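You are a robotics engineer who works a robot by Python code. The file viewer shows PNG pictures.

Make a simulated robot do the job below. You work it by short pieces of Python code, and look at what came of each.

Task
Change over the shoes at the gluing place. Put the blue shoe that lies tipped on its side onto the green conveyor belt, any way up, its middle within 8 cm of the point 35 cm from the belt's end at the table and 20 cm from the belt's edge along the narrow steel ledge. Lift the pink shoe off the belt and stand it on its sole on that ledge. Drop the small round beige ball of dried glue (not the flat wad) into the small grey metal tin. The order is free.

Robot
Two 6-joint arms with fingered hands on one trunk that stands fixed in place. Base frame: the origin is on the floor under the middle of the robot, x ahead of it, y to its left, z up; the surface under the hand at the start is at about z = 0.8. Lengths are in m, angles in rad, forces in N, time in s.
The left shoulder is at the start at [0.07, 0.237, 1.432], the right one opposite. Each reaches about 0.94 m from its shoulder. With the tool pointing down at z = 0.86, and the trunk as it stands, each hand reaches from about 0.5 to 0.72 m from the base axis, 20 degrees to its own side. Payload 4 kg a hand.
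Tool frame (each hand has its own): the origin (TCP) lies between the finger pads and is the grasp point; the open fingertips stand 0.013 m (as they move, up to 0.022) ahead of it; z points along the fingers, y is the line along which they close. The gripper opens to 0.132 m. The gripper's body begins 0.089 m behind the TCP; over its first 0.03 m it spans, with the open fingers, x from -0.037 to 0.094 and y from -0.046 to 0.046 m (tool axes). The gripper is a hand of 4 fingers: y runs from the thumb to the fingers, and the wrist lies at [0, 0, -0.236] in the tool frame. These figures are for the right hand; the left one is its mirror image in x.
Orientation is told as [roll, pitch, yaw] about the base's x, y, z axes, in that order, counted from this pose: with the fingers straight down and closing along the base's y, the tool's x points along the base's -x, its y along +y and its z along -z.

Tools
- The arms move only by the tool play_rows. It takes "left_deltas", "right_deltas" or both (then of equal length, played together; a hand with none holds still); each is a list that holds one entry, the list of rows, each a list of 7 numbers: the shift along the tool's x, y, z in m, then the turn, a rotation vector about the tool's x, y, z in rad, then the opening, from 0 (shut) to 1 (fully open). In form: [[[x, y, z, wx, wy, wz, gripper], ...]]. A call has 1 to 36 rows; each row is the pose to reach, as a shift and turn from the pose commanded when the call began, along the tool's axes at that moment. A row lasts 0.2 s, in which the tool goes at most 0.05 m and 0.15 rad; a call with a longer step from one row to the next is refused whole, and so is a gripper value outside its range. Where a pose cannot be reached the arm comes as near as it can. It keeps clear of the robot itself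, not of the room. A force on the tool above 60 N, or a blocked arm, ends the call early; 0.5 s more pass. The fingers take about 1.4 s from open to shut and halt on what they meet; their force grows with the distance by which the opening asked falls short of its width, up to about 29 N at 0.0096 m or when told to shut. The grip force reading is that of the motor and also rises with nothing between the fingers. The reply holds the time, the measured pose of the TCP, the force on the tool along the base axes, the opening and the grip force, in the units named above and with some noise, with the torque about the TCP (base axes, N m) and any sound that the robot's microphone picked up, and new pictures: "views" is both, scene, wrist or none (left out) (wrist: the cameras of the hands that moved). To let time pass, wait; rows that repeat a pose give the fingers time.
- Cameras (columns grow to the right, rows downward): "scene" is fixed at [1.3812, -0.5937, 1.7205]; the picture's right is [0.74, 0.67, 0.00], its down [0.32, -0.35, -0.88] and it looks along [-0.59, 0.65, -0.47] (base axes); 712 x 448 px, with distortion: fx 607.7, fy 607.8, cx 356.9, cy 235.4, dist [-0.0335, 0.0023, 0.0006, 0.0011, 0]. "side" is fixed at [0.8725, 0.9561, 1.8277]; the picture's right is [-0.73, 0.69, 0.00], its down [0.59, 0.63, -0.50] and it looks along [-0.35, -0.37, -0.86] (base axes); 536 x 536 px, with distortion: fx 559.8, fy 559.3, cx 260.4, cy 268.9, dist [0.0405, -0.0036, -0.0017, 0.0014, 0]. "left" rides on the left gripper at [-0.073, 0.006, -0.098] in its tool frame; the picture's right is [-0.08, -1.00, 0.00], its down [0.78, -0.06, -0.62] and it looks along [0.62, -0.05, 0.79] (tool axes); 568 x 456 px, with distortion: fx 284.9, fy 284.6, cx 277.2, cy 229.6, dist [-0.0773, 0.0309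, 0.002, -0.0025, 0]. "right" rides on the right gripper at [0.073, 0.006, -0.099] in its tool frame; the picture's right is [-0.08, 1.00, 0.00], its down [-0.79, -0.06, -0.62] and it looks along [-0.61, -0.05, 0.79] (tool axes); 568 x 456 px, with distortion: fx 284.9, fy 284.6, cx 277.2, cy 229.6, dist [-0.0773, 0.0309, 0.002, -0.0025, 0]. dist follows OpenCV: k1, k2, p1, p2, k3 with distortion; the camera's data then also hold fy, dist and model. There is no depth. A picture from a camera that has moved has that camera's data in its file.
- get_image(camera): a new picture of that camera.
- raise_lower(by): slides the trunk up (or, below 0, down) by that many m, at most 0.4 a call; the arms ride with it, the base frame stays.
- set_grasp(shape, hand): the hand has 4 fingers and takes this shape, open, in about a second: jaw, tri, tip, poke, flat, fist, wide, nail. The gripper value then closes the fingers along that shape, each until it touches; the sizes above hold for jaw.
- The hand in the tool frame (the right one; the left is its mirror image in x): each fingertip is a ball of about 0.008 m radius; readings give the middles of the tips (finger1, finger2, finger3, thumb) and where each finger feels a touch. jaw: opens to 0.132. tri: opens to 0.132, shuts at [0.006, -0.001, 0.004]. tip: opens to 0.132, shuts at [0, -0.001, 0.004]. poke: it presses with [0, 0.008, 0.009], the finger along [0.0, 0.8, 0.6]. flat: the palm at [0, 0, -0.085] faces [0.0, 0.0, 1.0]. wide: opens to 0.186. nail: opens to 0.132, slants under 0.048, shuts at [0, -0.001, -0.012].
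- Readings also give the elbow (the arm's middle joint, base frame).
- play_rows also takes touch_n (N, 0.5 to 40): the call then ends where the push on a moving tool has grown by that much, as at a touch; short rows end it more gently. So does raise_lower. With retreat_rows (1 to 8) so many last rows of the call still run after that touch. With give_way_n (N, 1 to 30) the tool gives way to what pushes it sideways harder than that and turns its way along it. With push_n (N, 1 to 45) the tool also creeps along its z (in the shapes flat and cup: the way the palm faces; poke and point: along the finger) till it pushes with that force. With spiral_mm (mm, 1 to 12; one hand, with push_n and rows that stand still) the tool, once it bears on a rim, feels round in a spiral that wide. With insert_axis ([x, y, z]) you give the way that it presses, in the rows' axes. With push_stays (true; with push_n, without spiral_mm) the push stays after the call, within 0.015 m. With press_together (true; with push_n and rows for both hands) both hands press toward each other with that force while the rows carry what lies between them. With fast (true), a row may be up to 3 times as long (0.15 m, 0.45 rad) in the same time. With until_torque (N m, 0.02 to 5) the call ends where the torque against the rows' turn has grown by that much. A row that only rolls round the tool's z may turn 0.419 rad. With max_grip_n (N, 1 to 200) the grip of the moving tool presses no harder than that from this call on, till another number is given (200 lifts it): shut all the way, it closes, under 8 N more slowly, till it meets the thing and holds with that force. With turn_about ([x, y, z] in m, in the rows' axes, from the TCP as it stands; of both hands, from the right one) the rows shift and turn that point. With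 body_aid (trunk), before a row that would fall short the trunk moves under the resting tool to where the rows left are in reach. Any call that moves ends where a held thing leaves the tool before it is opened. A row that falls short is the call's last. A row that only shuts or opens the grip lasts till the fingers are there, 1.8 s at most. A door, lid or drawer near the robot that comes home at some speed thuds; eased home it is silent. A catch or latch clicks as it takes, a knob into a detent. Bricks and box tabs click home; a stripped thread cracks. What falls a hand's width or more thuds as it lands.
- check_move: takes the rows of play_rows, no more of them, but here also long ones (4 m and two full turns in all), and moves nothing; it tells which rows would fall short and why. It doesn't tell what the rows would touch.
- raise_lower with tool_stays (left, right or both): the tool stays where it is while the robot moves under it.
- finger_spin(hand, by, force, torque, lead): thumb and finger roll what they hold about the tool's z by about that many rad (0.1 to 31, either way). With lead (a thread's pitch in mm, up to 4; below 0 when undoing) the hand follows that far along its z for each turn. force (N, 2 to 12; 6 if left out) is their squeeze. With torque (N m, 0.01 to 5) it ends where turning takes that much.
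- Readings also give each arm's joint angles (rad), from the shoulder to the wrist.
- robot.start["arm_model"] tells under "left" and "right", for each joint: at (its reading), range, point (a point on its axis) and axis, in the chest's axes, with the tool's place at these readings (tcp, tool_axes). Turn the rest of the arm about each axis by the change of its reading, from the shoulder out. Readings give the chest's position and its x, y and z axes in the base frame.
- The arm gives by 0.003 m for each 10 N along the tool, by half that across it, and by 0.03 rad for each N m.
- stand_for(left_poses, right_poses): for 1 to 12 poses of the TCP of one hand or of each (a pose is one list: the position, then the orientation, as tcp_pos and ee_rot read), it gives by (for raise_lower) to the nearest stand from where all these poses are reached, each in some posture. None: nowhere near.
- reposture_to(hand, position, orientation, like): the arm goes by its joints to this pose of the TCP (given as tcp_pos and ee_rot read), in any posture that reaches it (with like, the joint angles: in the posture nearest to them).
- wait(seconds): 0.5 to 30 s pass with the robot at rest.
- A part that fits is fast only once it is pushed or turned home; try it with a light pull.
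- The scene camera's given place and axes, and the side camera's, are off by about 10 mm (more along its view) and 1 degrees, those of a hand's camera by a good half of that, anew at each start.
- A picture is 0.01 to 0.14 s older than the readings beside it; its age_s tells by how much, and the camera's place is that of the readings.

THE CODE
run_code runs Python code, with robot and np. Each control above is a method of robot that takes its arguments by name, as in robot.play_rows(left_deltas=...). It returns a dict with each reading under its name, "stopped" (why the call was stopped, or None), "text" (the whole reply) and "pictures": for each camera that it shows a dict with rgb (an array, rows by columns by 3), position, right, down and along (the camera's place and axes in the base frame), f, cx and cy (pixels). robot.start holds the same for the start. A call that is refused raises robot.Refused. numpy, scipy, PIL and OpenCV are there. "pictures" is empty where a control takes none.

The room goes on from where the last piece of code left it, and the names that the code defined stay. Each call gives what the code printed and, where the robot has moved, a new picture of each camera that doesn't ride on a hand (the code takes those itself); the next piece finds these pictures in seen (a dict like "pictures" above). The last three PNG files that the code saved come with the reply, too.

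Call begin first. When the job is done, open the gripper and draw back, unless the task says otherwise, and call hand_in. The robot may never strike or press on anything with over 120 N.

Request:
begin()

```text
The code runs in /workdir/runs/start0.
clock: 0.0
left_tcp_pos: [0.4056, 0.5271, 1.0381]
left_ee_rot: [-0.001, -0.002, -0.001]
left_ft_force: [-0.2, -0.4, -0.3]
left_ft_torque: [-0.02, 0.0, 0.0]
left_grip_width: 0.1314
left_finger_force: 0.1
left_shape: jaw
left_fingertips: [[-0.0233, 0.0743, 0.0053], [-0.0001, 0.0733, 0.0051], [0.0237, 0.0739, 0.0041], [0.0001, -0.0763, 0.0041]]
left_joint angles: [-0.326, 1.431, 0.0, 1.85, 1.346, -1.297, 1.859]
left_elbow: [0.0847, 0.5926, 1.3734]
right_tcp_pos: [0.6998, -0.2362, 1.1122]
right_ee_rot: [-0.001, 0.0, -0.001]
right_ft_force: [-0.2, -0.2, -0.1]
right_ft_torque: [-0.01, 0.01, 0.0]
right_grip_width: 0.1316
right_finger_force: 0.1
right_shape: jaw
right_fingertips: [[0.0233, 0.0737, 0.0051], [-0.0005, 0.0734, 0.0051], [-0.0227, 0.0733, 0.0054], [-0.0006, -0.0757, 0.0043]]
right_joint angles: [0.916, 0.0, 0.0, 1.07, 0.0, -1.988, -1.571]
right_elbow: [0.3743, -0.2368, 1.2396]
trunk travel left (down, up): [-0.914, 0.026]
chest position: [0.0003, 0.0001, 1.4309]
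chest axes: [[1.0, 0.0001, -0.0003], [-0.0001, 1.0, -0.0001], [0.0003, 0.0001, 1.0]]
at 0 s; pictures: scene, side
```

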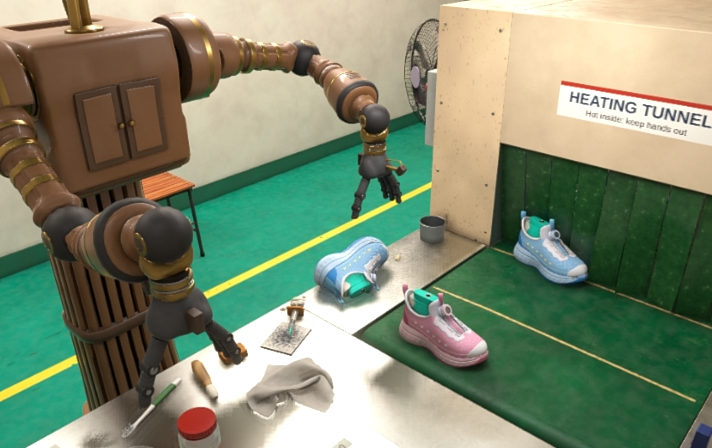

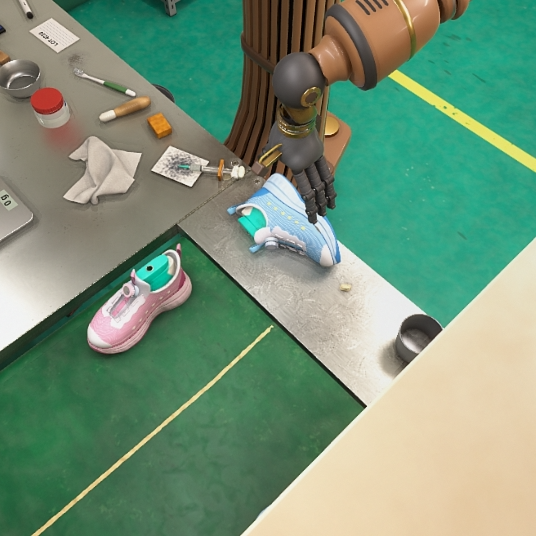

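```python
import cv2, json
from PIL import Image
print({k:(v if k not in('pictures',) else list(v.keys())) for k,v in robot.start.items() if k not in ('text',)})
def save(p,name,scale=1,crop=None):
    im=p['rgb'] if isinstance(p,dict) else p
    if crop: im=im[crop[1]:crop[3],crop[0]:crop[2]]
    if scale!=1: im=cv2.resize(im,None,fx=scale,fy=scale,interpolation=cv2.INTER_CUBIC)
    Image.fromarray(im).save(name)
P={}
for c in ['scene','side','left','right']:
    r=robot.get_image(camera=c)
    P[c]=r['pictures'][c]
    print(c,{k:v for k,v in P[c].items() if k!='rgb'})
save(P['scene'],'a.png',2)
save(P['side'],'b.png',2)
save(P['left'],'c.png',2)
```

```text
{'stopped': None, 'clock': 0.0, 'left_tcp_pos': [0.4056, 0.5271, 1.0381], 'left_ee_rot': [-0.001, -0.002, -0.001], 'left_ft_force': [-0.2, -0.4, -0.3], 'left_ft_torque': [-0.02, 0.0, 0.0], 'left_grip_width': 0.1314, 'left_finger_force': 0.1, 'left_shape': 'jaw', 'left_fingertips': [[-0.0233, 0.0743, 0.0053], [-0.0001, 0.0733, 0.0051], [0.0237, 0.0739, 0.0041], [0.0001, -0.0763, 0.0041]], 'left_joint angles': [-0.326, 1.431, 0.0, 1.85, 1.346, -1.297, 1.859], 'left_elbow': [0.0847, 0.5926, 1.3734], 'right_tcp_pos': [0.6998, -0.2362, 1.1122], 'right_ee_rot': [-0.001, 0.0, -0.001], 'right_ft_force': [-0.2, -0.2, -0.1], 'right_ft_torque': [-0.01, 0.01, 0.0], 'right_grip_width': 0.1316, 'right_finger_force': 0.1, 'right_shape': 'jaw', 'right_fingertips': [[0.0233, 0.0737, 0.0051], [-0.0005, 0.0734, 0.0051], [-0.0227, 0.0733, 0.0054], [-0.0006, -0.0757, 0.0043]], 'right_joint angles': [0.916, 0.0, 0.0, 1.07, 0.0, -1.988, -1.571], 'right_elbow': [0.3743, -0.2368, 1.2396], 'trunk travel left (down, up)': [-0.914, 0.026], 'chest position': [0.0003, 0.0001, 1.4309], 'chest axes': [[1.0, 0.0001, -0.0003], [-0.0001, 1.0, -0.0001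], [0.0003, 0.0001, 1.0]], 'pictures': ['scene', 'right', 'left', 'side'], 'arm_model': {'left': {'at': [-0.32603, 1.43117, 0.0, 1.85022, 1.34617, -1.29608, 1.85808], 'range': [[-1.15192, 2.96706], [-0.40143, 2.56563], [0.0, 0.0], [0.03491, 2.51327], [-2.86234, 2.86234], [-2.00713, 2.00713], [-3.00197, 3.00197]], 'point': [[0.0695, 0.1636, 0.0003], [0.0695, 0.2366, 0.0003], [0.0648, 0.343, -0.0139], [0.0832, 0.5915, -0.0569], [0.1909, 0.5914, -0.0933], [0.4053, 0.5279, -0.1563], [0.4053, 0.5279, -0.2113]], 'axis': [[0.0, -1.0, -0.0001], [0.9474, 0.0, -0.32], [0.0, 0.0, 0.0], [-0.3169, -0.139, -0.9382], [-0.9229, 0.2732, 0.2712], [-0.2837, -0.9589, 0.0005], [0.0001, 0.0005, 1.0]], 'slides': [False, False, False, False, False, False, False], 'tcp': [0.4053, 0.5278, -0.3926], 'tool_axes': [[-1.0, 0.0003, 0.0001], [0.0003, 1.0, -0.0005], [-0.0001, -0.0005, -1.0]]}, 'right': {'at': [0.91717, 0.00017, 0.0, 1.07024, 0.00017, -1.98723, -1.57027], 'range': [[-1.15192, 2.96706], [-0.40143, 2.56563], [0.0, 0.0], [0.03491, 2.51327], [-2.86234, 2.86234], [-2.00713, 2.00713], [-3.00197, 3.00197]], 'point': [[0.0695, -0.1639, 0.0003], [0.0695, -0.2369, 0.0003], [0.1549, -0.2369, -0.0651], [0.3731, -0.2369, -0.1928], [0.4857, -0.2369, -0.1771], [0.6981, -0.2369, -0.0831], [0.6982, -0.2369, -0.1381]], 'axis': [[0.0, -1.0, -0.0001], [-0.6079, 0.0001, -0.794], [0.0, 0.0, 0.0], [-0.0001, -1.0, 0.0], [0.9144, -0.0001, 0.4048], [0.0, -1.0, -0.0003], [0.0003, 0.0003, -1.0]], 'slides': [False, False, False, False, False, False, False], 'tcp': [0.6982, -0.2369, -0.3194], 'tool_axes': [[-1.0, 0.0005, -0.0003], [0.0005, 1.0, 0.0003], [0.0003, 0.0003, -1.0]]}}}
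scene {'position': array([ 1.3812, -0.5937,  1.7205]), 'right': array([0.7415, 0.671 , 0.    ]), 'down': array([ 0.3166, -0.3499, -0.8817]), 'along': array([-0.5916,  0.6538, -0.4719]), 'f': 607.7, 'cx': 356.9, 'cy': 235.4, 'fy': 607.8, 'dist': array([-0.0335,  0.0023,  0.0006,  0.0011,  0.    ]), 'model': 'radial', 'age_s': 0.033}
side {'position': array([0.8725, 0.9561, 1.8277]), 'right': array([-0.7276,  0.6861,  0.    ]), 'down': array([ 0.5922,  0.6281, -0.5048]), 'along': array([-0.3463, -0.3673, -0.8632]), 'f': 559.8, 'cx': 260.4, 'cy': 268.9, 'fy': 559.3, 'dist': array([ 0.0405, -0.0036, -0.0017,  0.0014,  0.    ]), 'model': 'radial', 'age_s': 0.027}
left {'position': array([0.4796, 0.5346, 1.1385]), 'right': array([ 7.70e-02, -9.97e-01, -1.00e-04]), 'down': array([-0.7841, -0.0606,  0.6177]), 'along': array([-0.6158, -0.0476, -0.7864]), 'f': 284.9, 'cx': 277.2, 'cy': 229.6, 'fy': 284.6, 'dist': array([-0.0773,  0.0309,  0.002 , -0.0025,  0.    ]), 'model': 'radial', 'age_s': 0.027}
right {'position': array([ 0.6266, -0.2297,  1.21  ]), 'right': array([7.79e-02, 9.97e-01, 9.00e-04]), 'down': array([ 0.7858, -0.0619,  0.6155]), 'along': array([ 0.6137, -0.0472, -0.7881]), 'f': 284.9, 'cx': 277.2, 'cy': 229.6, 'fy': 284.6, 'dist': array([-0.0773,  0.0309,  0.002 , -0.0025,  0.    ]), 'model': 'radial', 'age_s': 0.021}
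at 0 s; pictures: a.png, b.png, c.png
```

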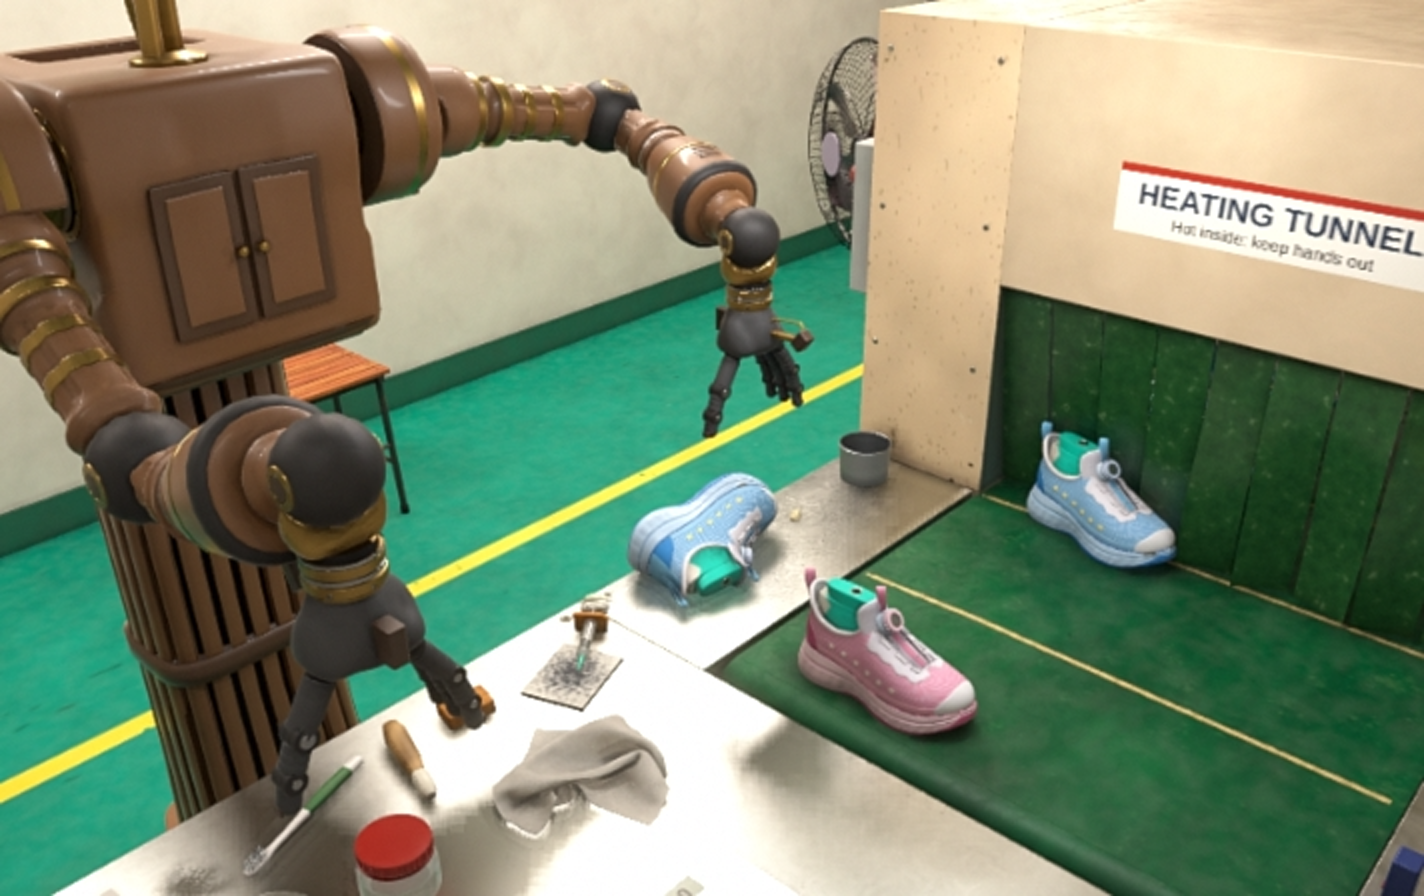

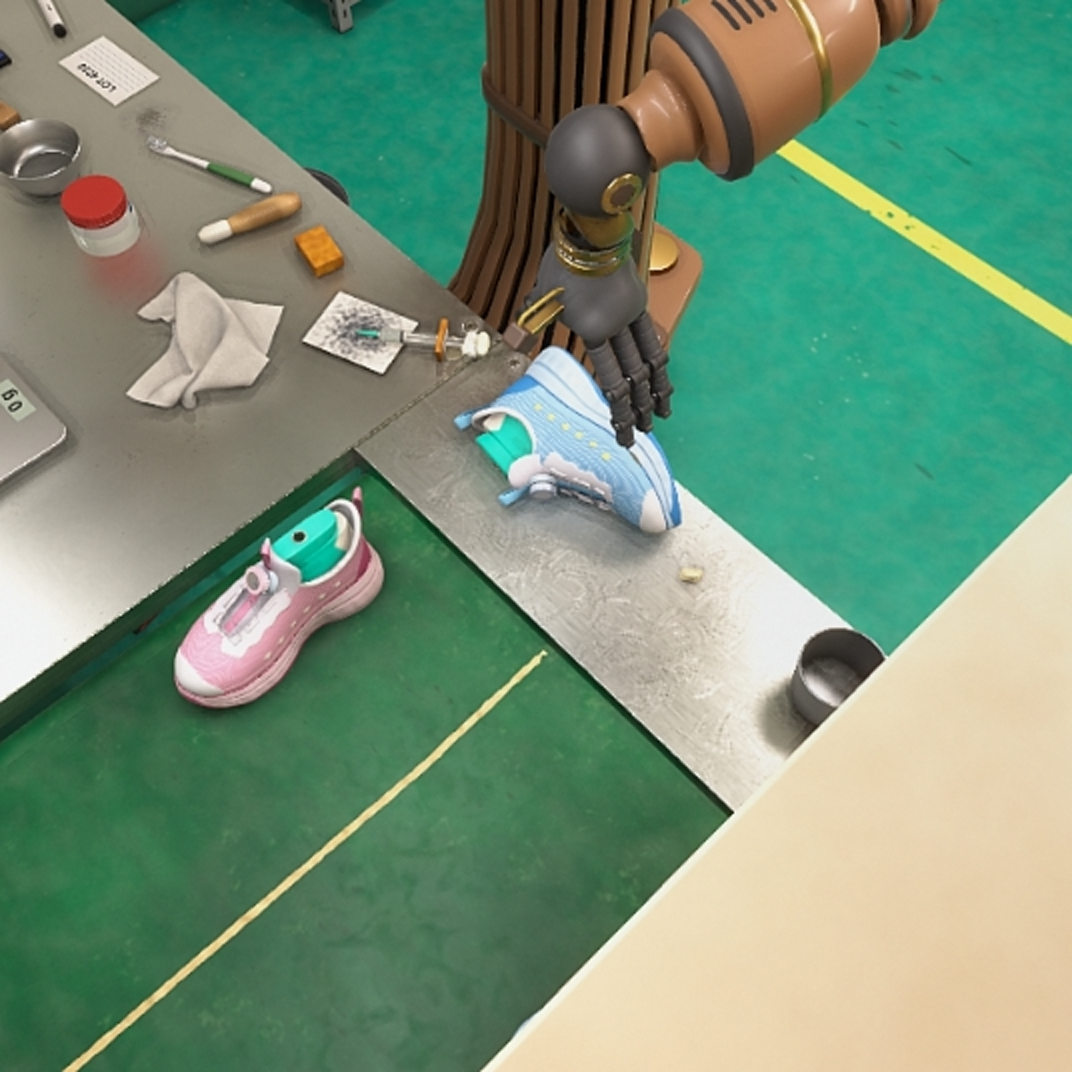

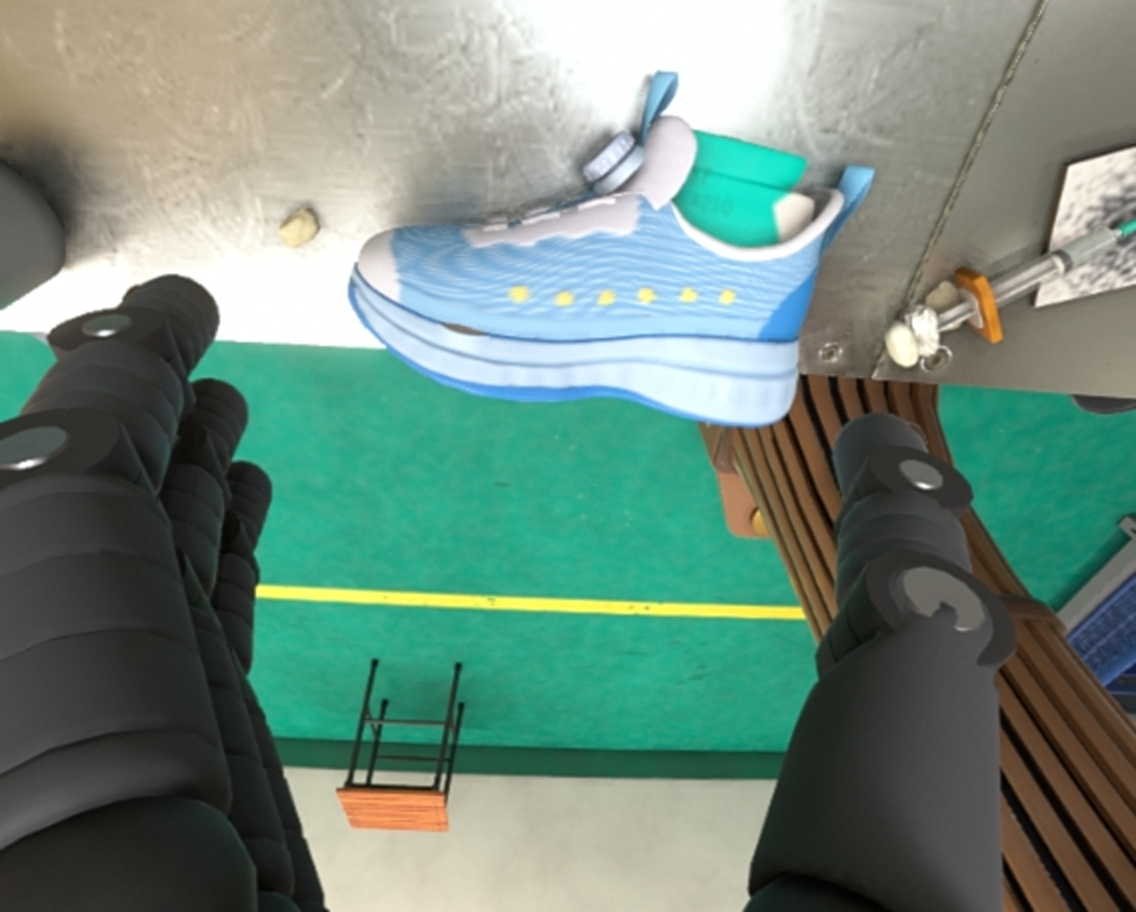

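```python
from scipy.spatial.transform import Rotation as Rot
def K(p): return np.array([[p['f'],0,p['cx']],[0,p.get('fy',p['f']),p['cy']],[0,0,1.]])
def Rc(p): return np.array([p['right'],p['down'],p['along']])
def ray(p,u,v):
    x=cv2.undistortPoints(np.array([[[u,v]]],float),K(p),np.array(p['dist'],float))[0,0]
    d=Rc(p).T@np.array([x[0],x[1],1.]); return np.array(p['position'],float),d/np.linalg.norm(d)
def onz(p,u,v,z):
    o,d=ray(p,u,v); return o+d*(z-o[2])/d[2]
def proj(p,X):
    X=np.atleast_2d(np.array(X,float)); Xc=(X-p['position'])@Rc(p).T
    return cv2.projectPoints(Xc,np.zeros(3),np.zeros(3),K(p),np.array(p['dist'],float))[0][:,0]
def tri(*obs):
    A=np.zeros((3,3));b=np.zeros(3);rs=[]
    for p,u,v in obs:
        o,d=ray(p,u,v);M=np.eye(3)-np.outer(d,d);A+=M;b+=M@o;rs.append((M,o))
    X=np.linalg.solve(A,b)
    return X.round(4),[round(float(np.linalg.norm(M@(X-o))),4) for M,o in rs]
np.set_printoptions(precision=4,suppress=True)
print('ball',tri((P['scene'],795/2,515/2),(P['side'],691/2,574/2),(P['left'],298/2,226/2)))
print('corner belt/ledge/table',tri((P['scene'],705/2,669/2),(P['side'],354/2,449/2)))
print('ledge end',tri((P['scene'],972/2,491/2),(P['side'],735/2,813/2)))
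print('line end',tri((P['scene'],868/2,574/2),(P['side'],545/2,652/2)))
print('tin',tri((P['scene'],865/2,442/2),(P['side'],842/2,672/2)))
print('pink knob',tri((P['scene'],893/2,618/2),(P['side'],256/2,580/2)))
print('pink hole',tri((P['scene'],857/2,590/2),(P['side'],299/2,537/2)))
print('blue heel tab',tri((P['scene'],682/2,603/2),(P['side'],461/2,421/2),(P['left'],858/2,172/2)))
save(P['left'],'a.png',6,(400,100,568,220))
save(P['side'],'b.png',6,(140,120,300,240))
save(P['right'],'c.png',2)
```

```text
ball (array([0.3757, 0.6787, 0.7913]), [0.0203, 0.0181, 0.0026])
corner belt/ledge/table (array([0.5297, 0.3088, 0.7847]), [0.0182, 0.0182])
ledge end (array([0.553 , 0.8802, 0.8179]), [0.0276, 0.0276])
line end (array([0.5461, 0.6332, 0.7778]), [0.0196, 0.0196])
tin (array([0.3767, 0.8593, 0.8464]), [0.0163, 0.0163])
pink knob (array([0.7263, 0.4267, 0.8905]), [0.016, 0.016])
pink hole (array([0.6721, 0.4272, 0.9068]), [0.0164, 0.0164])
blue heel tab (array([0.4303, 0.3717, 0.8097]), [0.0193, 0.0196, 0.0056])
at 0 s; pictures: a.png, b.png, c.png
```

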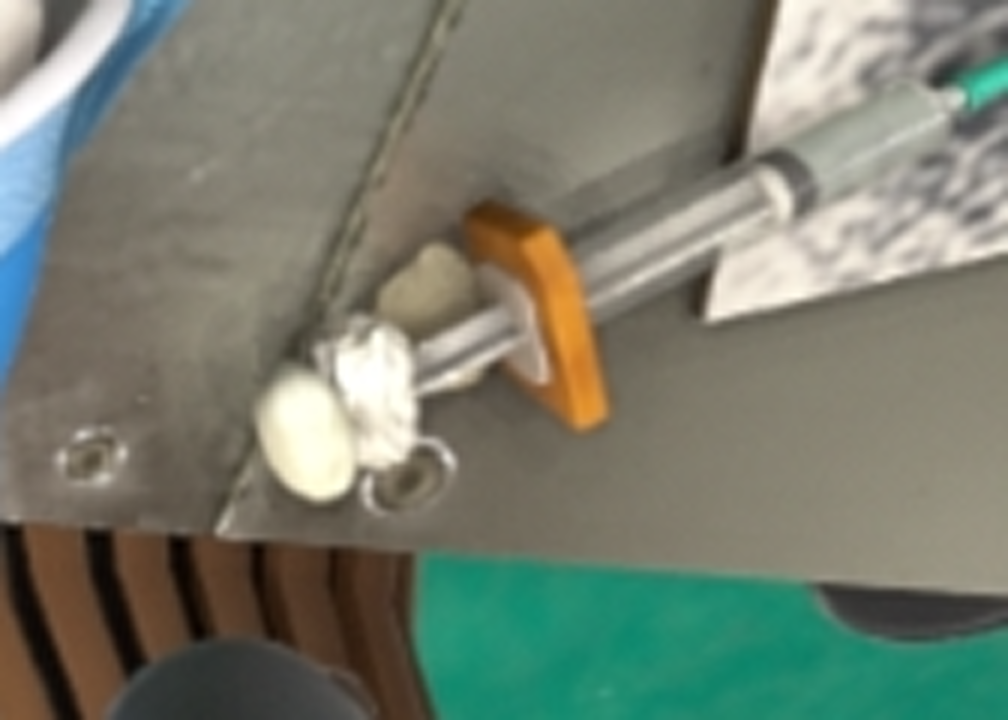

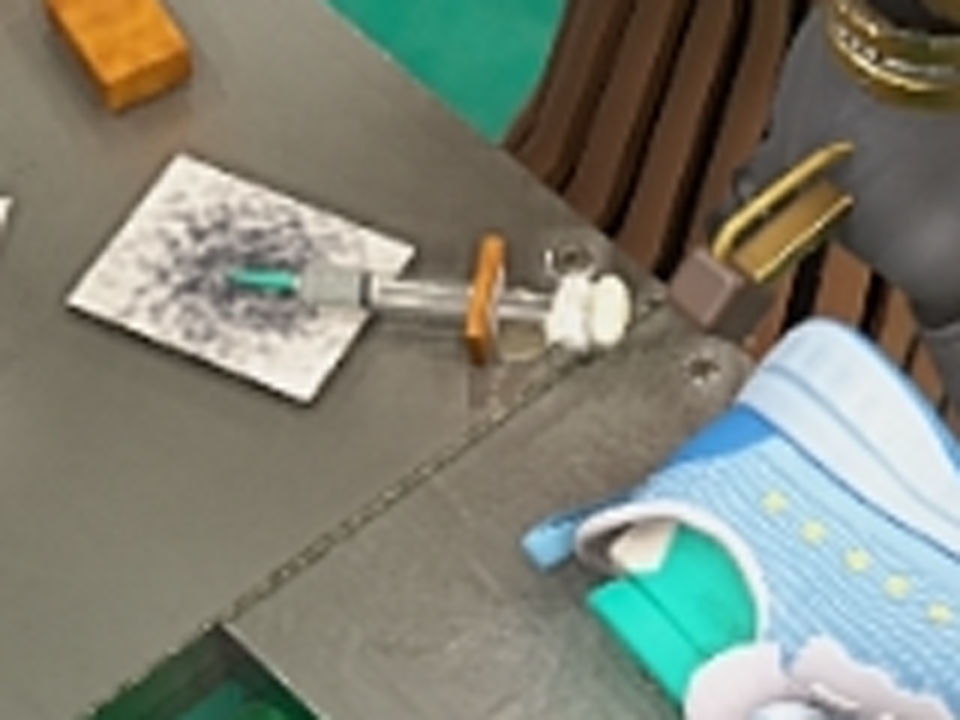

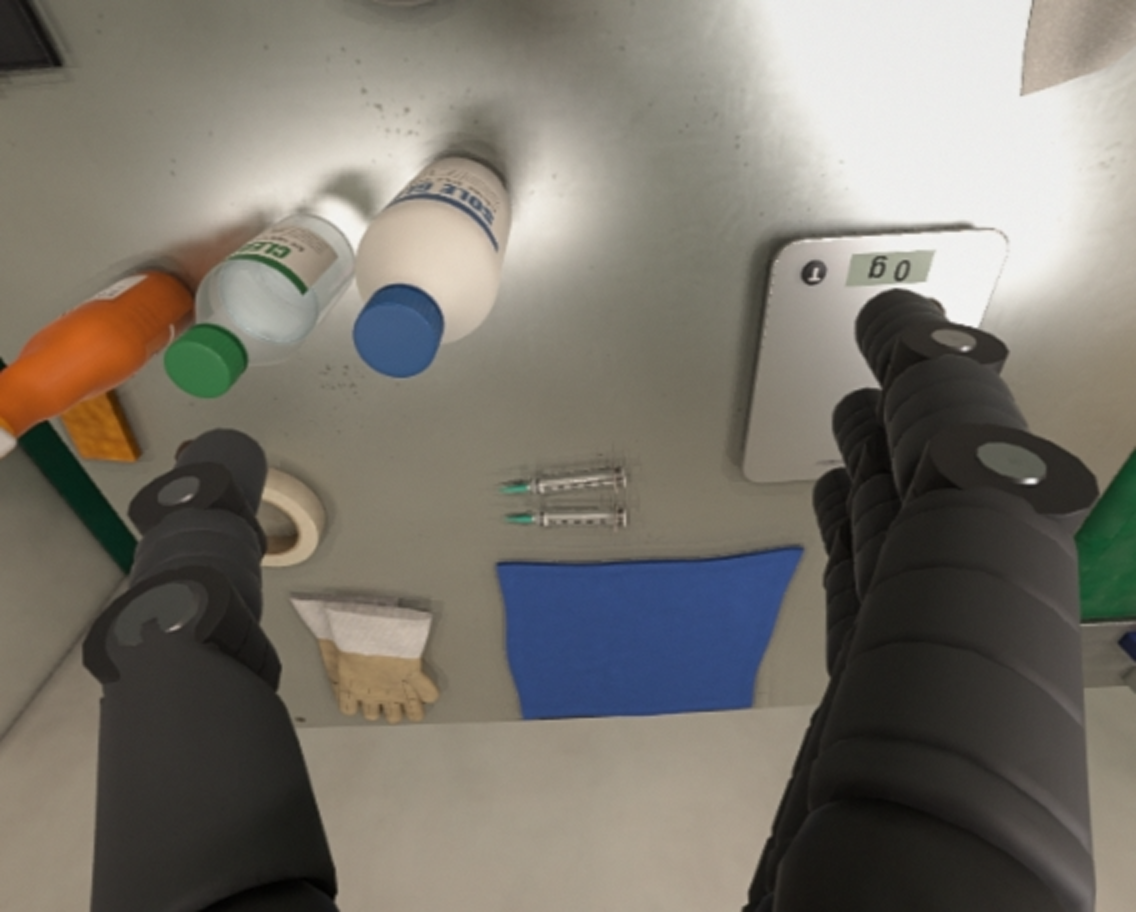

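```python
R0=np.diag([-1.,1,-1])
def RR(rpy): return Rot.from_euler('xyz',rpy).as_matrix()@R0
def rpy_of(R): return Rot.from_matrix(R@R0).as_euler('xyz')
S={'r':robot.start}
def upd(r):
    S['r']=r; return r
def pose(h='left'):
    r=S['r']; return np.array(r[h+'_tcp_pos']),RR(r[h+'_ee_rot'])
G={'left':1.0,'right':1.0}
def rows_to(h,wps,g=None,step=0.03,astep=0.1,hold=0,start=None):
    p0,Ra=pose(h) if start is None else start
    rows=[];pp,Rp=p0,Ra
    gg=G[h] if g is None else g
    for (p,R) in wps:
        p=np.array(p,float); R=Rp if R is None else R
        rv=Rot.from_matrix(Rp.T@R).as_rotvec()
        n=max(1,int(np.ceil(max(np.linalg.norm(p-pp)/step,np.linalg.norm(rv)/astep))))
        for i in range(1,n+1):
            t=i/n; pi=pp+(p-pp)*t; Ri=Rp@Rot.from_rotvec(rv*t).as_matrix()
            rows.append([*(Ra.T@(pi-p0)),*Rot.from_matrix(Ra.T@Ri).as_rotvec(),gg])
        pp,Rp=p,R
    rows+= [rows[-1]]*hold
    return [[float(x) for x in r] for r in rows]
def brief(r,h='left'):
    print(h,'pos',r[h+'_tcp_pos'],'rot',r[h+'_ee_rot'],'F',r[h+'_ft_force'],'T',r[h+'_ft_torque'],'w',r[h+'_grip_width'],'ff',r[h+'_finger_force'],'elb',r[h+'_elbow'],'q',r[h+'_joint angles'],'stopped',r['stopped'],'chest',r['chest position'][2])
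    for k in r:
        if 'sound' in k or 'touch' in k or 'heard' in k: print('  ',k,r[k])
def go(h,p,R=None,g=None,step=0.03,astep=0.1,hold=0,wps=None,**kw):
    rows=rows_to(h,wps or [(p,R)],g,step,astep,hold)
    assert len(rows)<=36,len(rows)
    r=upd(robot.play_rows(**{h+'_deltas':[rows]},**kw))
    if g is not None: G[h]=g
    brief(r,h); return r
def chk(h,p,R=None,wps=None,step=0.05,astep=0.15):
    rows=rows_to(h,wps or [(p,R)],None,step,astep)
    r=robot.check_move(**{h+'_deltas':[rows]}); print(r['text']); return r
def pic(c): return robot.get_image(camera=c)['pictures'][c]
V={'L0':P['left']}
chk('left',[0.55,0.53,1.15],RR([0,0,0]))
chk('left',[0.62,0.5,1.15],RR([0,0,0]))
chk('left',[0.5,0.66,1.12],RR([0,0,0]))
chk('left',[0.5,0.5,1.12],RR([0,0,-1.57]))
chk('left',[0.5,0.5,1.12],RR([0,0,1.57]))
```

```text
left hand would fall short: row 4 (row 4: joint 5 at its end (1 is at the shoulder); short by 0.042 m and 0.0 rad; another posture of the arm reaches the last pose; with body_aid the robot looks for a place from which the rows are in reach)
left fingertips at the last pose, as now bent (base frame): [[0.573, 0.605, 1.145], [0.55, 0.605, 1.145], [0.527, 0.605, 1.145], [0.55, 0.455, 1.146]]
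left hand would fall short: row 4, 5 (row 4: joint 5 at its end (1 is at the shoulder); short by 0.049 m and 0.017 rad; no clear posture reaches the last pose from here; it does with the tool turned by [-0.262, 0.0, 0.0] rad about the base axes; with body_aid the robot looks for a place from which the rows are in reach)
left fingertips at the last pose, as now bent (base frame): [[0.643, 0.575, 1.145], [0.62, 0.575, 1.145], [0.597, 0.575, 1.145], [0.62, 0.425, 1.146]]
every row is in reach
left fingertips at the last pose, as now bent (base frame): [[0.523, 0.735, 1.115], [0.5, 0.735, 1.115], [0.477, 0.735, 1.115], [0.5, 0.585, 1.116]]
every row is in reach
left fingertips at the last pose, as now bent (base frame): [[0.574, 0.478, 1.115], [0.574, 0.501, 1.115], [0.574, 0.524, 1.115], [0.424, 0.501, 1.116]]
left hand would fall short: row 10, 11 (row 10: joint 6 at its end (1 is at the shoulder); short by 0.009 m and 0.122 rad; another posture of the arm reaches the last pose; with body_aid the robot looks for a place from which the rows are in reach)
left fingertips at the last pose, as now bent (base frame): [[0.426, 0.524, 1.115], [0.426, 0.501, 1.115], [0.426, 0.478, 1.115], [0.576, 0.501, 1.116]]
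at 0 s; pictures: scene, side
```

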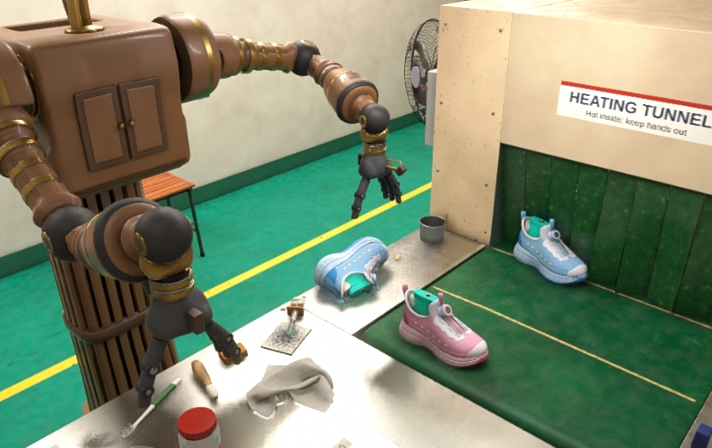

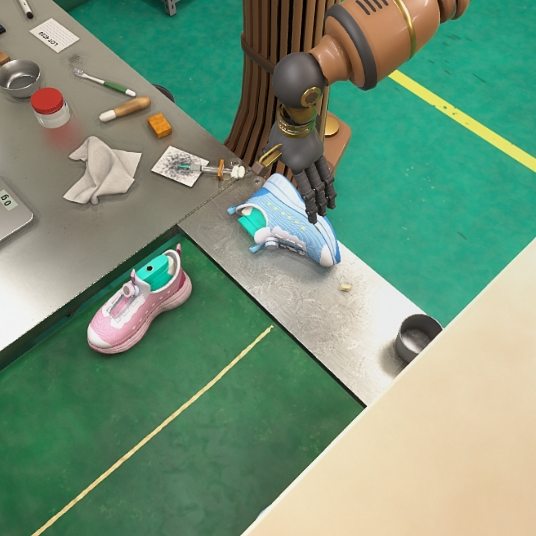

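```python
from scipy.optimize import least_squares
AM=robot.start['arm_model']
def fk(h,q,chest=None):
    m=AM[h]; cz=S['r']['chest position'][2] if chest is None else chest
    R=np.eye(3);t=np.zeros(3);pts=[]
    for i in range(7):
        pt=np.array(m['point'][i]); pts.append(R@pt+t+[0,0,cz])
        if i==2: continue
        a=np.array(m['axis'][i]);a=a/np.linalg.norm(a)
        Ri=Rot.from_rotvec(a*(q[i]-m['at'][i])).as_matrix()
        t=t+R@(pt-Ri@pt); R=R@Ri
    return R@np.array(m['tcp'])+t+[0,0,cz], R@np.array(m['tool_axes']).T, np.array(pts)
IDX=[0,1,3,4,5,6]
def ik(h,p,R,chest=None,q0=None):
    m=AM[h]; q0=np.array(S['r'][h+'_joint angles'] if q0 is None else q0,float)
    lo=np.array([m['range'][i][0] for i in IDX]);hi=np.array([m['range'][i][1] for i in IDX])
    def f(x):
        q=np.zeros(7);q[IDX]=x;pp,RRr,_=fk(h,q,chest)
        return np.r_[pp-p,0.3*Rot.from_matrix(RRr@R.T).as_rotvec()]
    s=least_squares(f,np.clip(q0[IDX],lo+1e-4,hi-1e-4),bounds=(lo,hi))
    q=np.zeros(7);q[IDX]=s.x
    return q,np.linalg.norm(s.fun),np.min(np.minimum(s.x-lo,hi-s.x))
def show(h,p,R,chest=None,q0=None):
    q,e,mg=ik(h,np.array(p,float),R,chest,q0); pts=fk(h,q,chest)[2]
    print(np.array(p),rpy_of(R).round(2),'q',q.round(2),'err %.4f margin %.2f'%(e,mg),'elbow',pts[3].round(3),'wrist',pts[5].round(3)); return q
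print(fk('left',S['r']['left_joint angles'])[:2])
for p,rpy in [([0.55,0.53,1.08],[0,0,0]),([0.6,0.5,1.08],[0,-0.3,0]),([0.65,0.5,1.1],[0,-0.5,0]),([0.5,0.68,1.08],[0,0,0]),([0.5,0.68,1.08],[0.3,-0.3,0]),([0.7,0.42,1.05],[0,-0.4,0]),([0.7,0.42,0.9],[0,0,0]),([0.7,0.42,0.9],[0,-0.3,0])]:
    show('left',p,RR(rpy))
```

```text
(array([0.4051, 0.5279, 1.0382]), array([[-1.    , -0.0008, -0.0009],
       [-0.0008,  1.    , -0.0002],
       [ 0.0009, -0.0002, -1.    ]]))
[0.55 0.53 1.08] [0. 0. 0.] q [ 0.51  0.72  0.    1.41  0.67 -1.95  1.45] err 0.0000 margin 0.05 elbow [0.228 0.473 1.211] wrist [0.55  0.53  1.316]
[0.6  0.5  1.08] [ 0.  -0.3  0. ] q [ 0.41  0.72  0.    1.54  0.72 -1.66  1.55] err 0.0000 margin 0.34 elbow [0.206 0.473 1.197] wrist [0.53  0.5   1.306]
[0.65 0.5  1.1 ] [ 0.  -0.5  0. ] q [ 0.44  0.7   0.    1.52  0.71 -1.47  1.54] err 0.0000 margin 0.54 elbow [0.213 0.469 1.197] wrist [0.537 0.5   1.307]
[0.5  0.68 1.08] [0. 0. 0.] q [ 0.5   0.96  0.    1.11  0.83 -1.78  1.18] err 0.0000 margin 0.23 elbow [0.195 0.531 1.267] wrist [0.5   0.68  1.316]
[0.5  0.68 1.08] [ 0.3 -0.3 -0. ] q [-0.08  1.29  0.    1.57  0.97 -1.21  1.69] err 0.0000 margin 0.79 elbow [0.093 0.581 1.33 ] wrist [0.433 0.61  1.296]
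[0.7  0.42 1.05] [ 0.  -0.4  0. ] q [ 0.59  0.4   0.    1.32  0.39 -1.53  1.47] err 0.0000 margin 0.48 elbow [0.281 0.375 1.175] wrist [0.608 0.42  1.268]
[0.7  0.42 0.9 ] [0. 0. 0.] q [ 1.04  0.26  0.    0.18  0.14 -1.21  1.3 ] err 0.0139 margin 0.14 elbow [0.384 0.328 1.283] wrist [0.684 0.415 1.141]
[0.7  0.42 0.9 ] [ 0.  -0.3  0. ] q [ 0.64  0.31  0.    0.84  0.31 -1.22  1.36] err 0.0000 margin 0.71 elbow [0.299 0.345 1.176] wrist [0.63  0.42  1.126]
at 0 s; pictures: none, as the robot has not moved
```

```python
go('left',[0.46,0.66,1.06],RR([0.25,-0.3,0]),hold=2); V['L1']=pic('left'); V['sc1']=pic('scene');V['sd1']=pic('side')
go('left',[0.62,0.55,1.08],RR([0,-0.5,0]),hold=2); V['L2']=pic('left');V['sc2']=pic('scene');V['sd2']=pic('side')
go('left',[0.72,0.42,1.08],RR([0,-0.55,0]),hold=2); V['L3']=pic('left');V['sc3']=pic('scene');V['sd3']=pic('side')
save(V['L1'],'a.png',2);save(V['L2'],'b.png',2);save(V['L3'],'c.png',2)
```

```text
left pos [0.4113, 0.5375, 1.0388] rot [0.019, -0.022, 0.0] F [-0.4, -0.5, -0.2] T [0.02, -0.02, 0.01] w 0.1314 ff 0.1 elb [0.094, 0.5957, 1.4057] q [-0.405, 1.539, 0.0, 1.845, 1.4, -1.176, 1.876] stopped None chest 1.4308
left pos [0.6181, 0.5526, 1.0802] rot [0.0, -0.499, -0.001] F [1.2, -0.6, 0.3] T [0.01, -0.03, -0.06] w 0.1315 ff 0.1 elb [0.172, 0.5094, 1.2175] q [0.312, 0.862, 0.0, 1.494, 0.876, -1.335, 1.508] stopped None chest 1.432
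left pos [0.7228, 0.4197, 1.0837] rot [-0.001, -0.551, 0.004] F [-0.1, 0.1, -0.3] T [0.0, 0.01, 0.01] w 0.1315 ff 0.1 elb [0.2746, 0.3831, 1.1739] q [0.583, 0.414, 0.0, 1.386, 0.417, -1.433, 1.499] stopped None chest 1.432
at 5 s; pictures: scene, side, a.png, b.png, c.png
```

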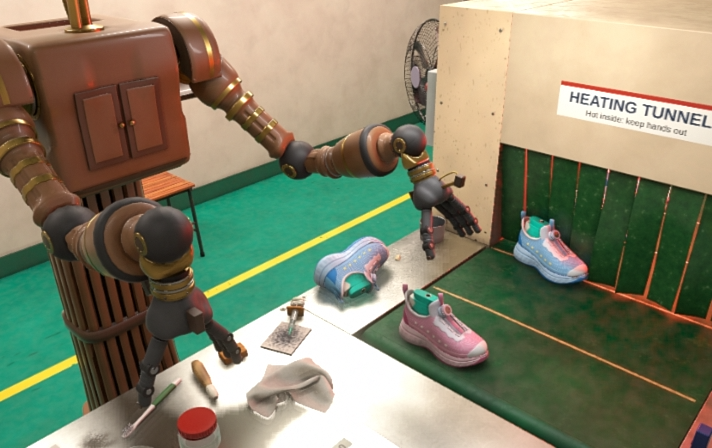

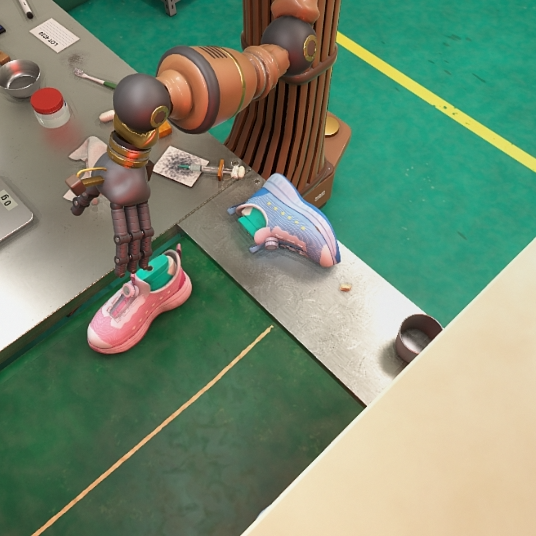

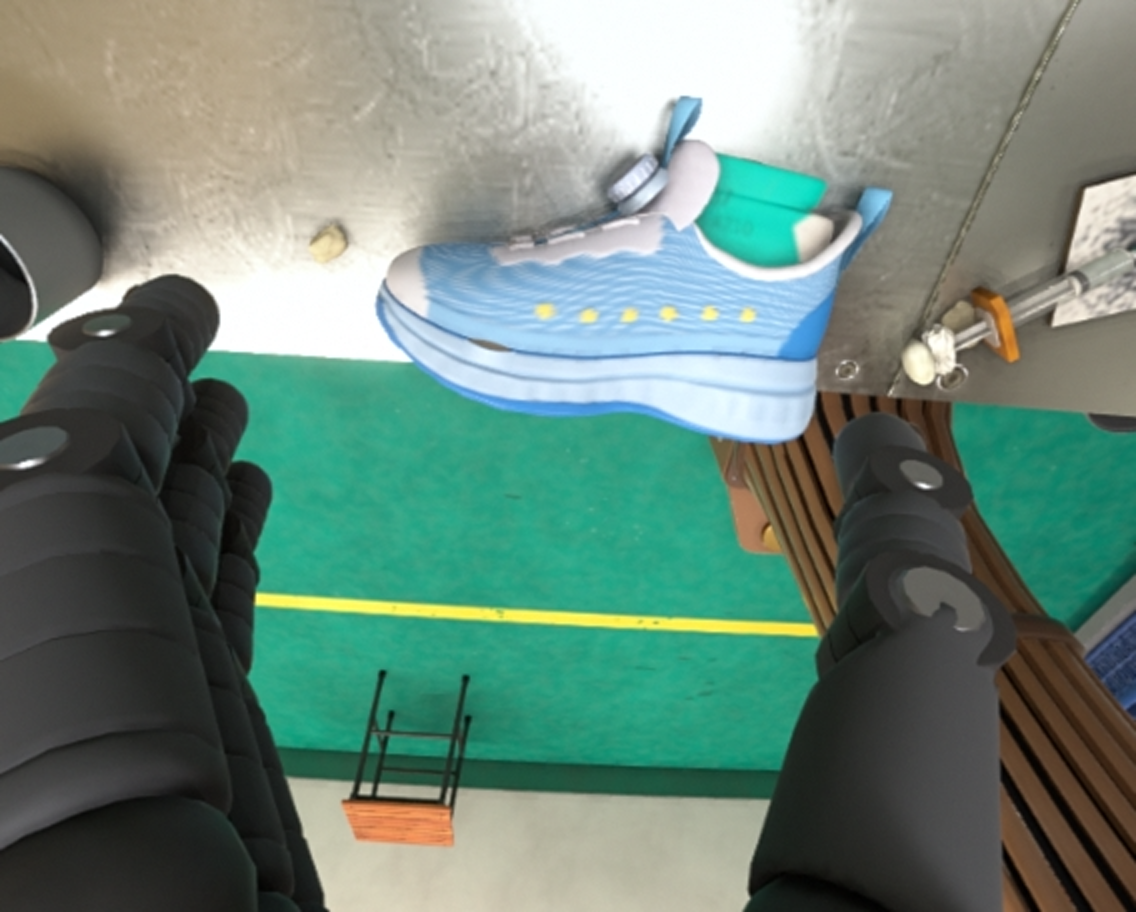

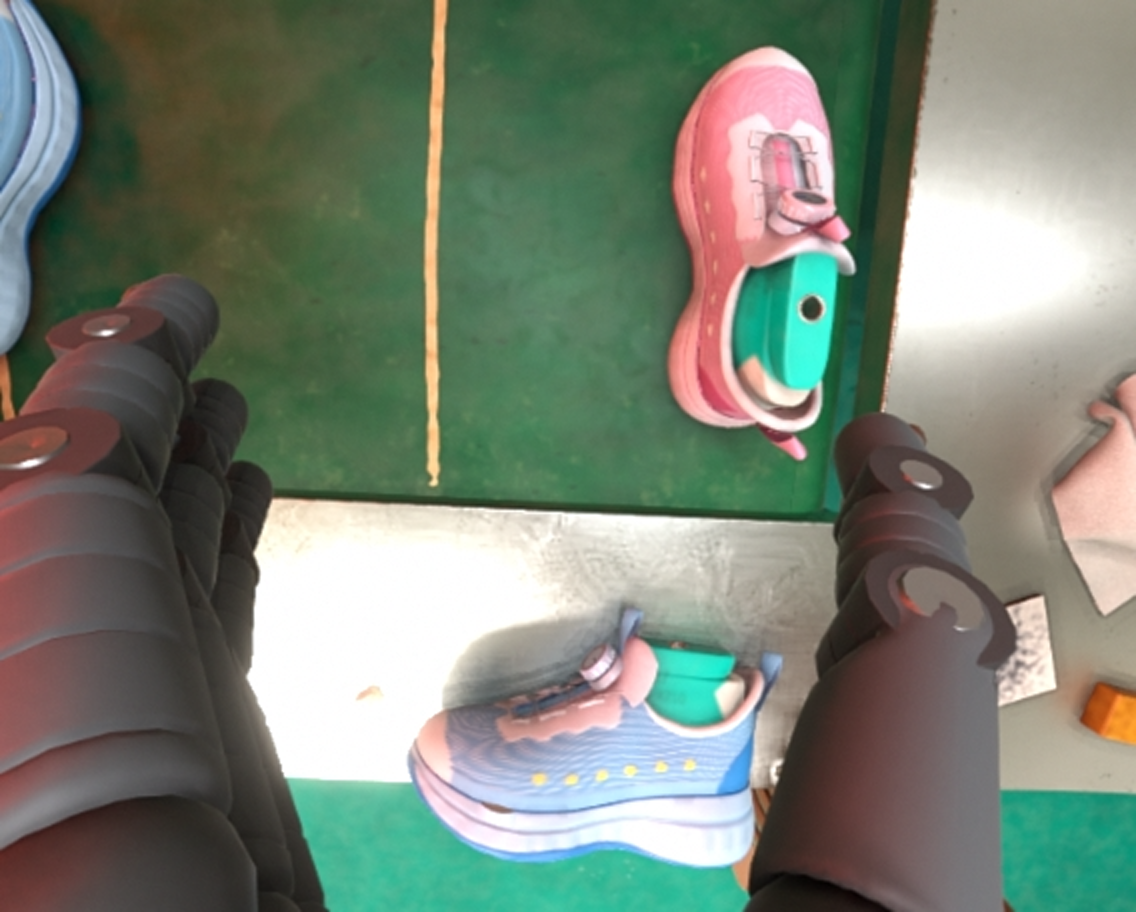

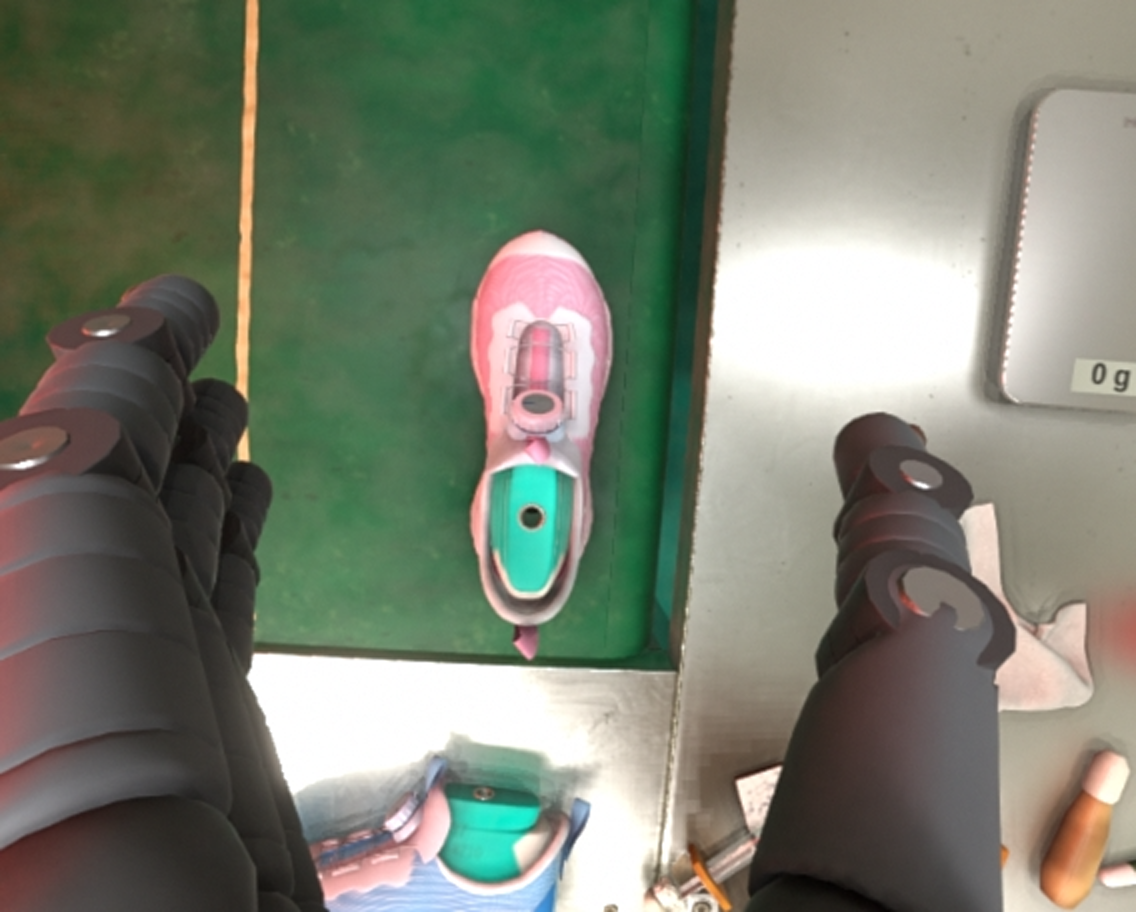

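```python
print(S['r']['text'])
save(np.vstack([V['sc1']['rgb'],V['sc2']['rgb']]),'a.png',1.3)
save(V['sc3'],'b.png',3,(380,0,712,320))
for t in np.linspace(0,1,9):
    show('left',np.array([0.4056, 0.5271, 1.0381])*(1-t)+t*np.array([0.46,0.66,1.06]),RR([0.25*t,-0.3*t,0]),q0=robot.start['left_joint angles'])
```

```text
clock: 4.8
left_tcp_pos: [0.7228, 0.4197, 1.0837]
left_ee_rot: [-0.001, -0.551, 0.004]
left_ft_force: [-0.1, 0.1, -0.3]
left_mean force: [-0.19, 0.14, -0.38]
left_ft_torque: [0.0, 0.01, 0.01]
left_grip_width: 0.1315
left_finger_force: 0.1
left_shape: jaw
left_fingertips: [[-0.0233, 0.0743, 0.0053], [-0.0001, 0.0733, 0.0051], [0.0237, 0.0739, 0.0041], [0.0001, -0.0763, 0.0041]]
left_joint angles: [0.583, 0.414, 0.0, 1.386, 0.417, -1.433, 1.499]
left_elbow: [0.2746, 0.3831, 1.1739]
right_tcp_pos: [0.699, -0.2359, 1.1114]
right_ee_rot: [-0.001, 0.0, -0.001]
right_ft_force: [0.1, -0.1, 0.2]
right_mean force: [-0.09, 0.0, -0.01]
right_ft_torque: [0.01, -0.01, 0.01]
right_grip_width: 0.1316
right_finger_force: 0.1
right_shape: jaw
right_fingertips: [[0.0233, 0.0737, 0.0051], [-0.0005, 0.0734, 0.0051], [-0.0227, 0.0733, 0.0054], [-0.0006, -0.0757, 0.0043]]
right_joint angles: [0.916, 0.0, 0.0, 1.068, 0.0, -1.984, -1.571]
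right_elbow: [0.3705, -0.2386, 1.2378]
left joints allow a turn about the tool's z of: [4.363, -1.396]
trunk travel left (down, up): [-0.914, 0.026]
chest position: [-0.0006, 0.0015, 1.432]
chest axes: [[1.0, 0.0002, 0.0], [-0.0002, 1.0, -0.0005], [0.0, 0.0005, 1.0]]
[0.4056 0.5271 1.0381] [0. 0. 0.] q [-0.31  1.41  0.    1.85  1.33 -1.32  1.86] err 0.0000 margin 0.66 elbow [0.082 0.59  1.368] wrist [0.406 0.527 1.274]
[0.4124 0.5437 1.0408] [ 0.03 -0.04  0.  ] q [-0.44  1.57  0.    1.83  1.41 -1.13  1.88] err 0.0007 margin 0.68 elbow [0.098 0.595 1.419] wrist [0.404 0.536 1.277]
[0.4192 0.5603 1.0436] [ 0.06 -0.07  0.  ] q [-0.43  1.57  0.    1.81  1.37 -1.11  1.87] err 0.0040 margin 0.70 elbow [0.098 0.595 1.419] wrist [0.406 0.545 1.277]
[0.426  0.5769 1.0463] [ 0.09 -0.11  0.  ] q [-0.43  1.57  0.    1.78  1.34 -1.08  1.87] err 0.0069 margin 0.72 elbow [0.098 0.595 1.419] wrist [0.408 0.554 1.278]
[0.4328 0.5936 1.0491] [ 0.12 -0.15  0.  ] q [-0.43  1.57  0.    1.76  1.31 -1.05  1.86] err 0.0094 margin 0.73 elbow [0.098 0.595 1.419] wrist [0.409 0.563 1.278]
[0.4396 0.6102 1.0518] [ 0.16 -0.19  0.  ] q [-0.43  1.57  0.    1.73  1.28 -1.02  1.86] err 0.0115 margin 0.73 elbow [0.098 0.595 1.419] wrist [0.41  0.572 1.278]
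[0.4464 0.6268 1.0545] [ 0.19 -0.22  0.  ] q [-0.43  1.57  0.    1.7   1.25 -0.99  1.87] err 0.0130 margin 0.72 elbow [0.098 0.595 1.419] wrist [0.41  0.581 1.277]
[0.4532 0.6434 1.0573] [ 0.22 -0.26 -0.  ] q [-0.43  1.57  0.    1.67  1.22 -0.95  1.87] err 0.0140 margin 0.72 elbow [0.098 0.595 1.419] wrist [0.41  0.591 1.276]
[0.46 0.66 1.06] [ 0.25 -0.3   0.  ] q [-0.43  1.57  0.    1.65  1.19 -0.92  1.88] err 0.0144 margin 0.72 elbow [0.098 0.595 1.419] wrist [0.409 0.601 1.275]
at 5 s; pictures: a.png, b.png
```

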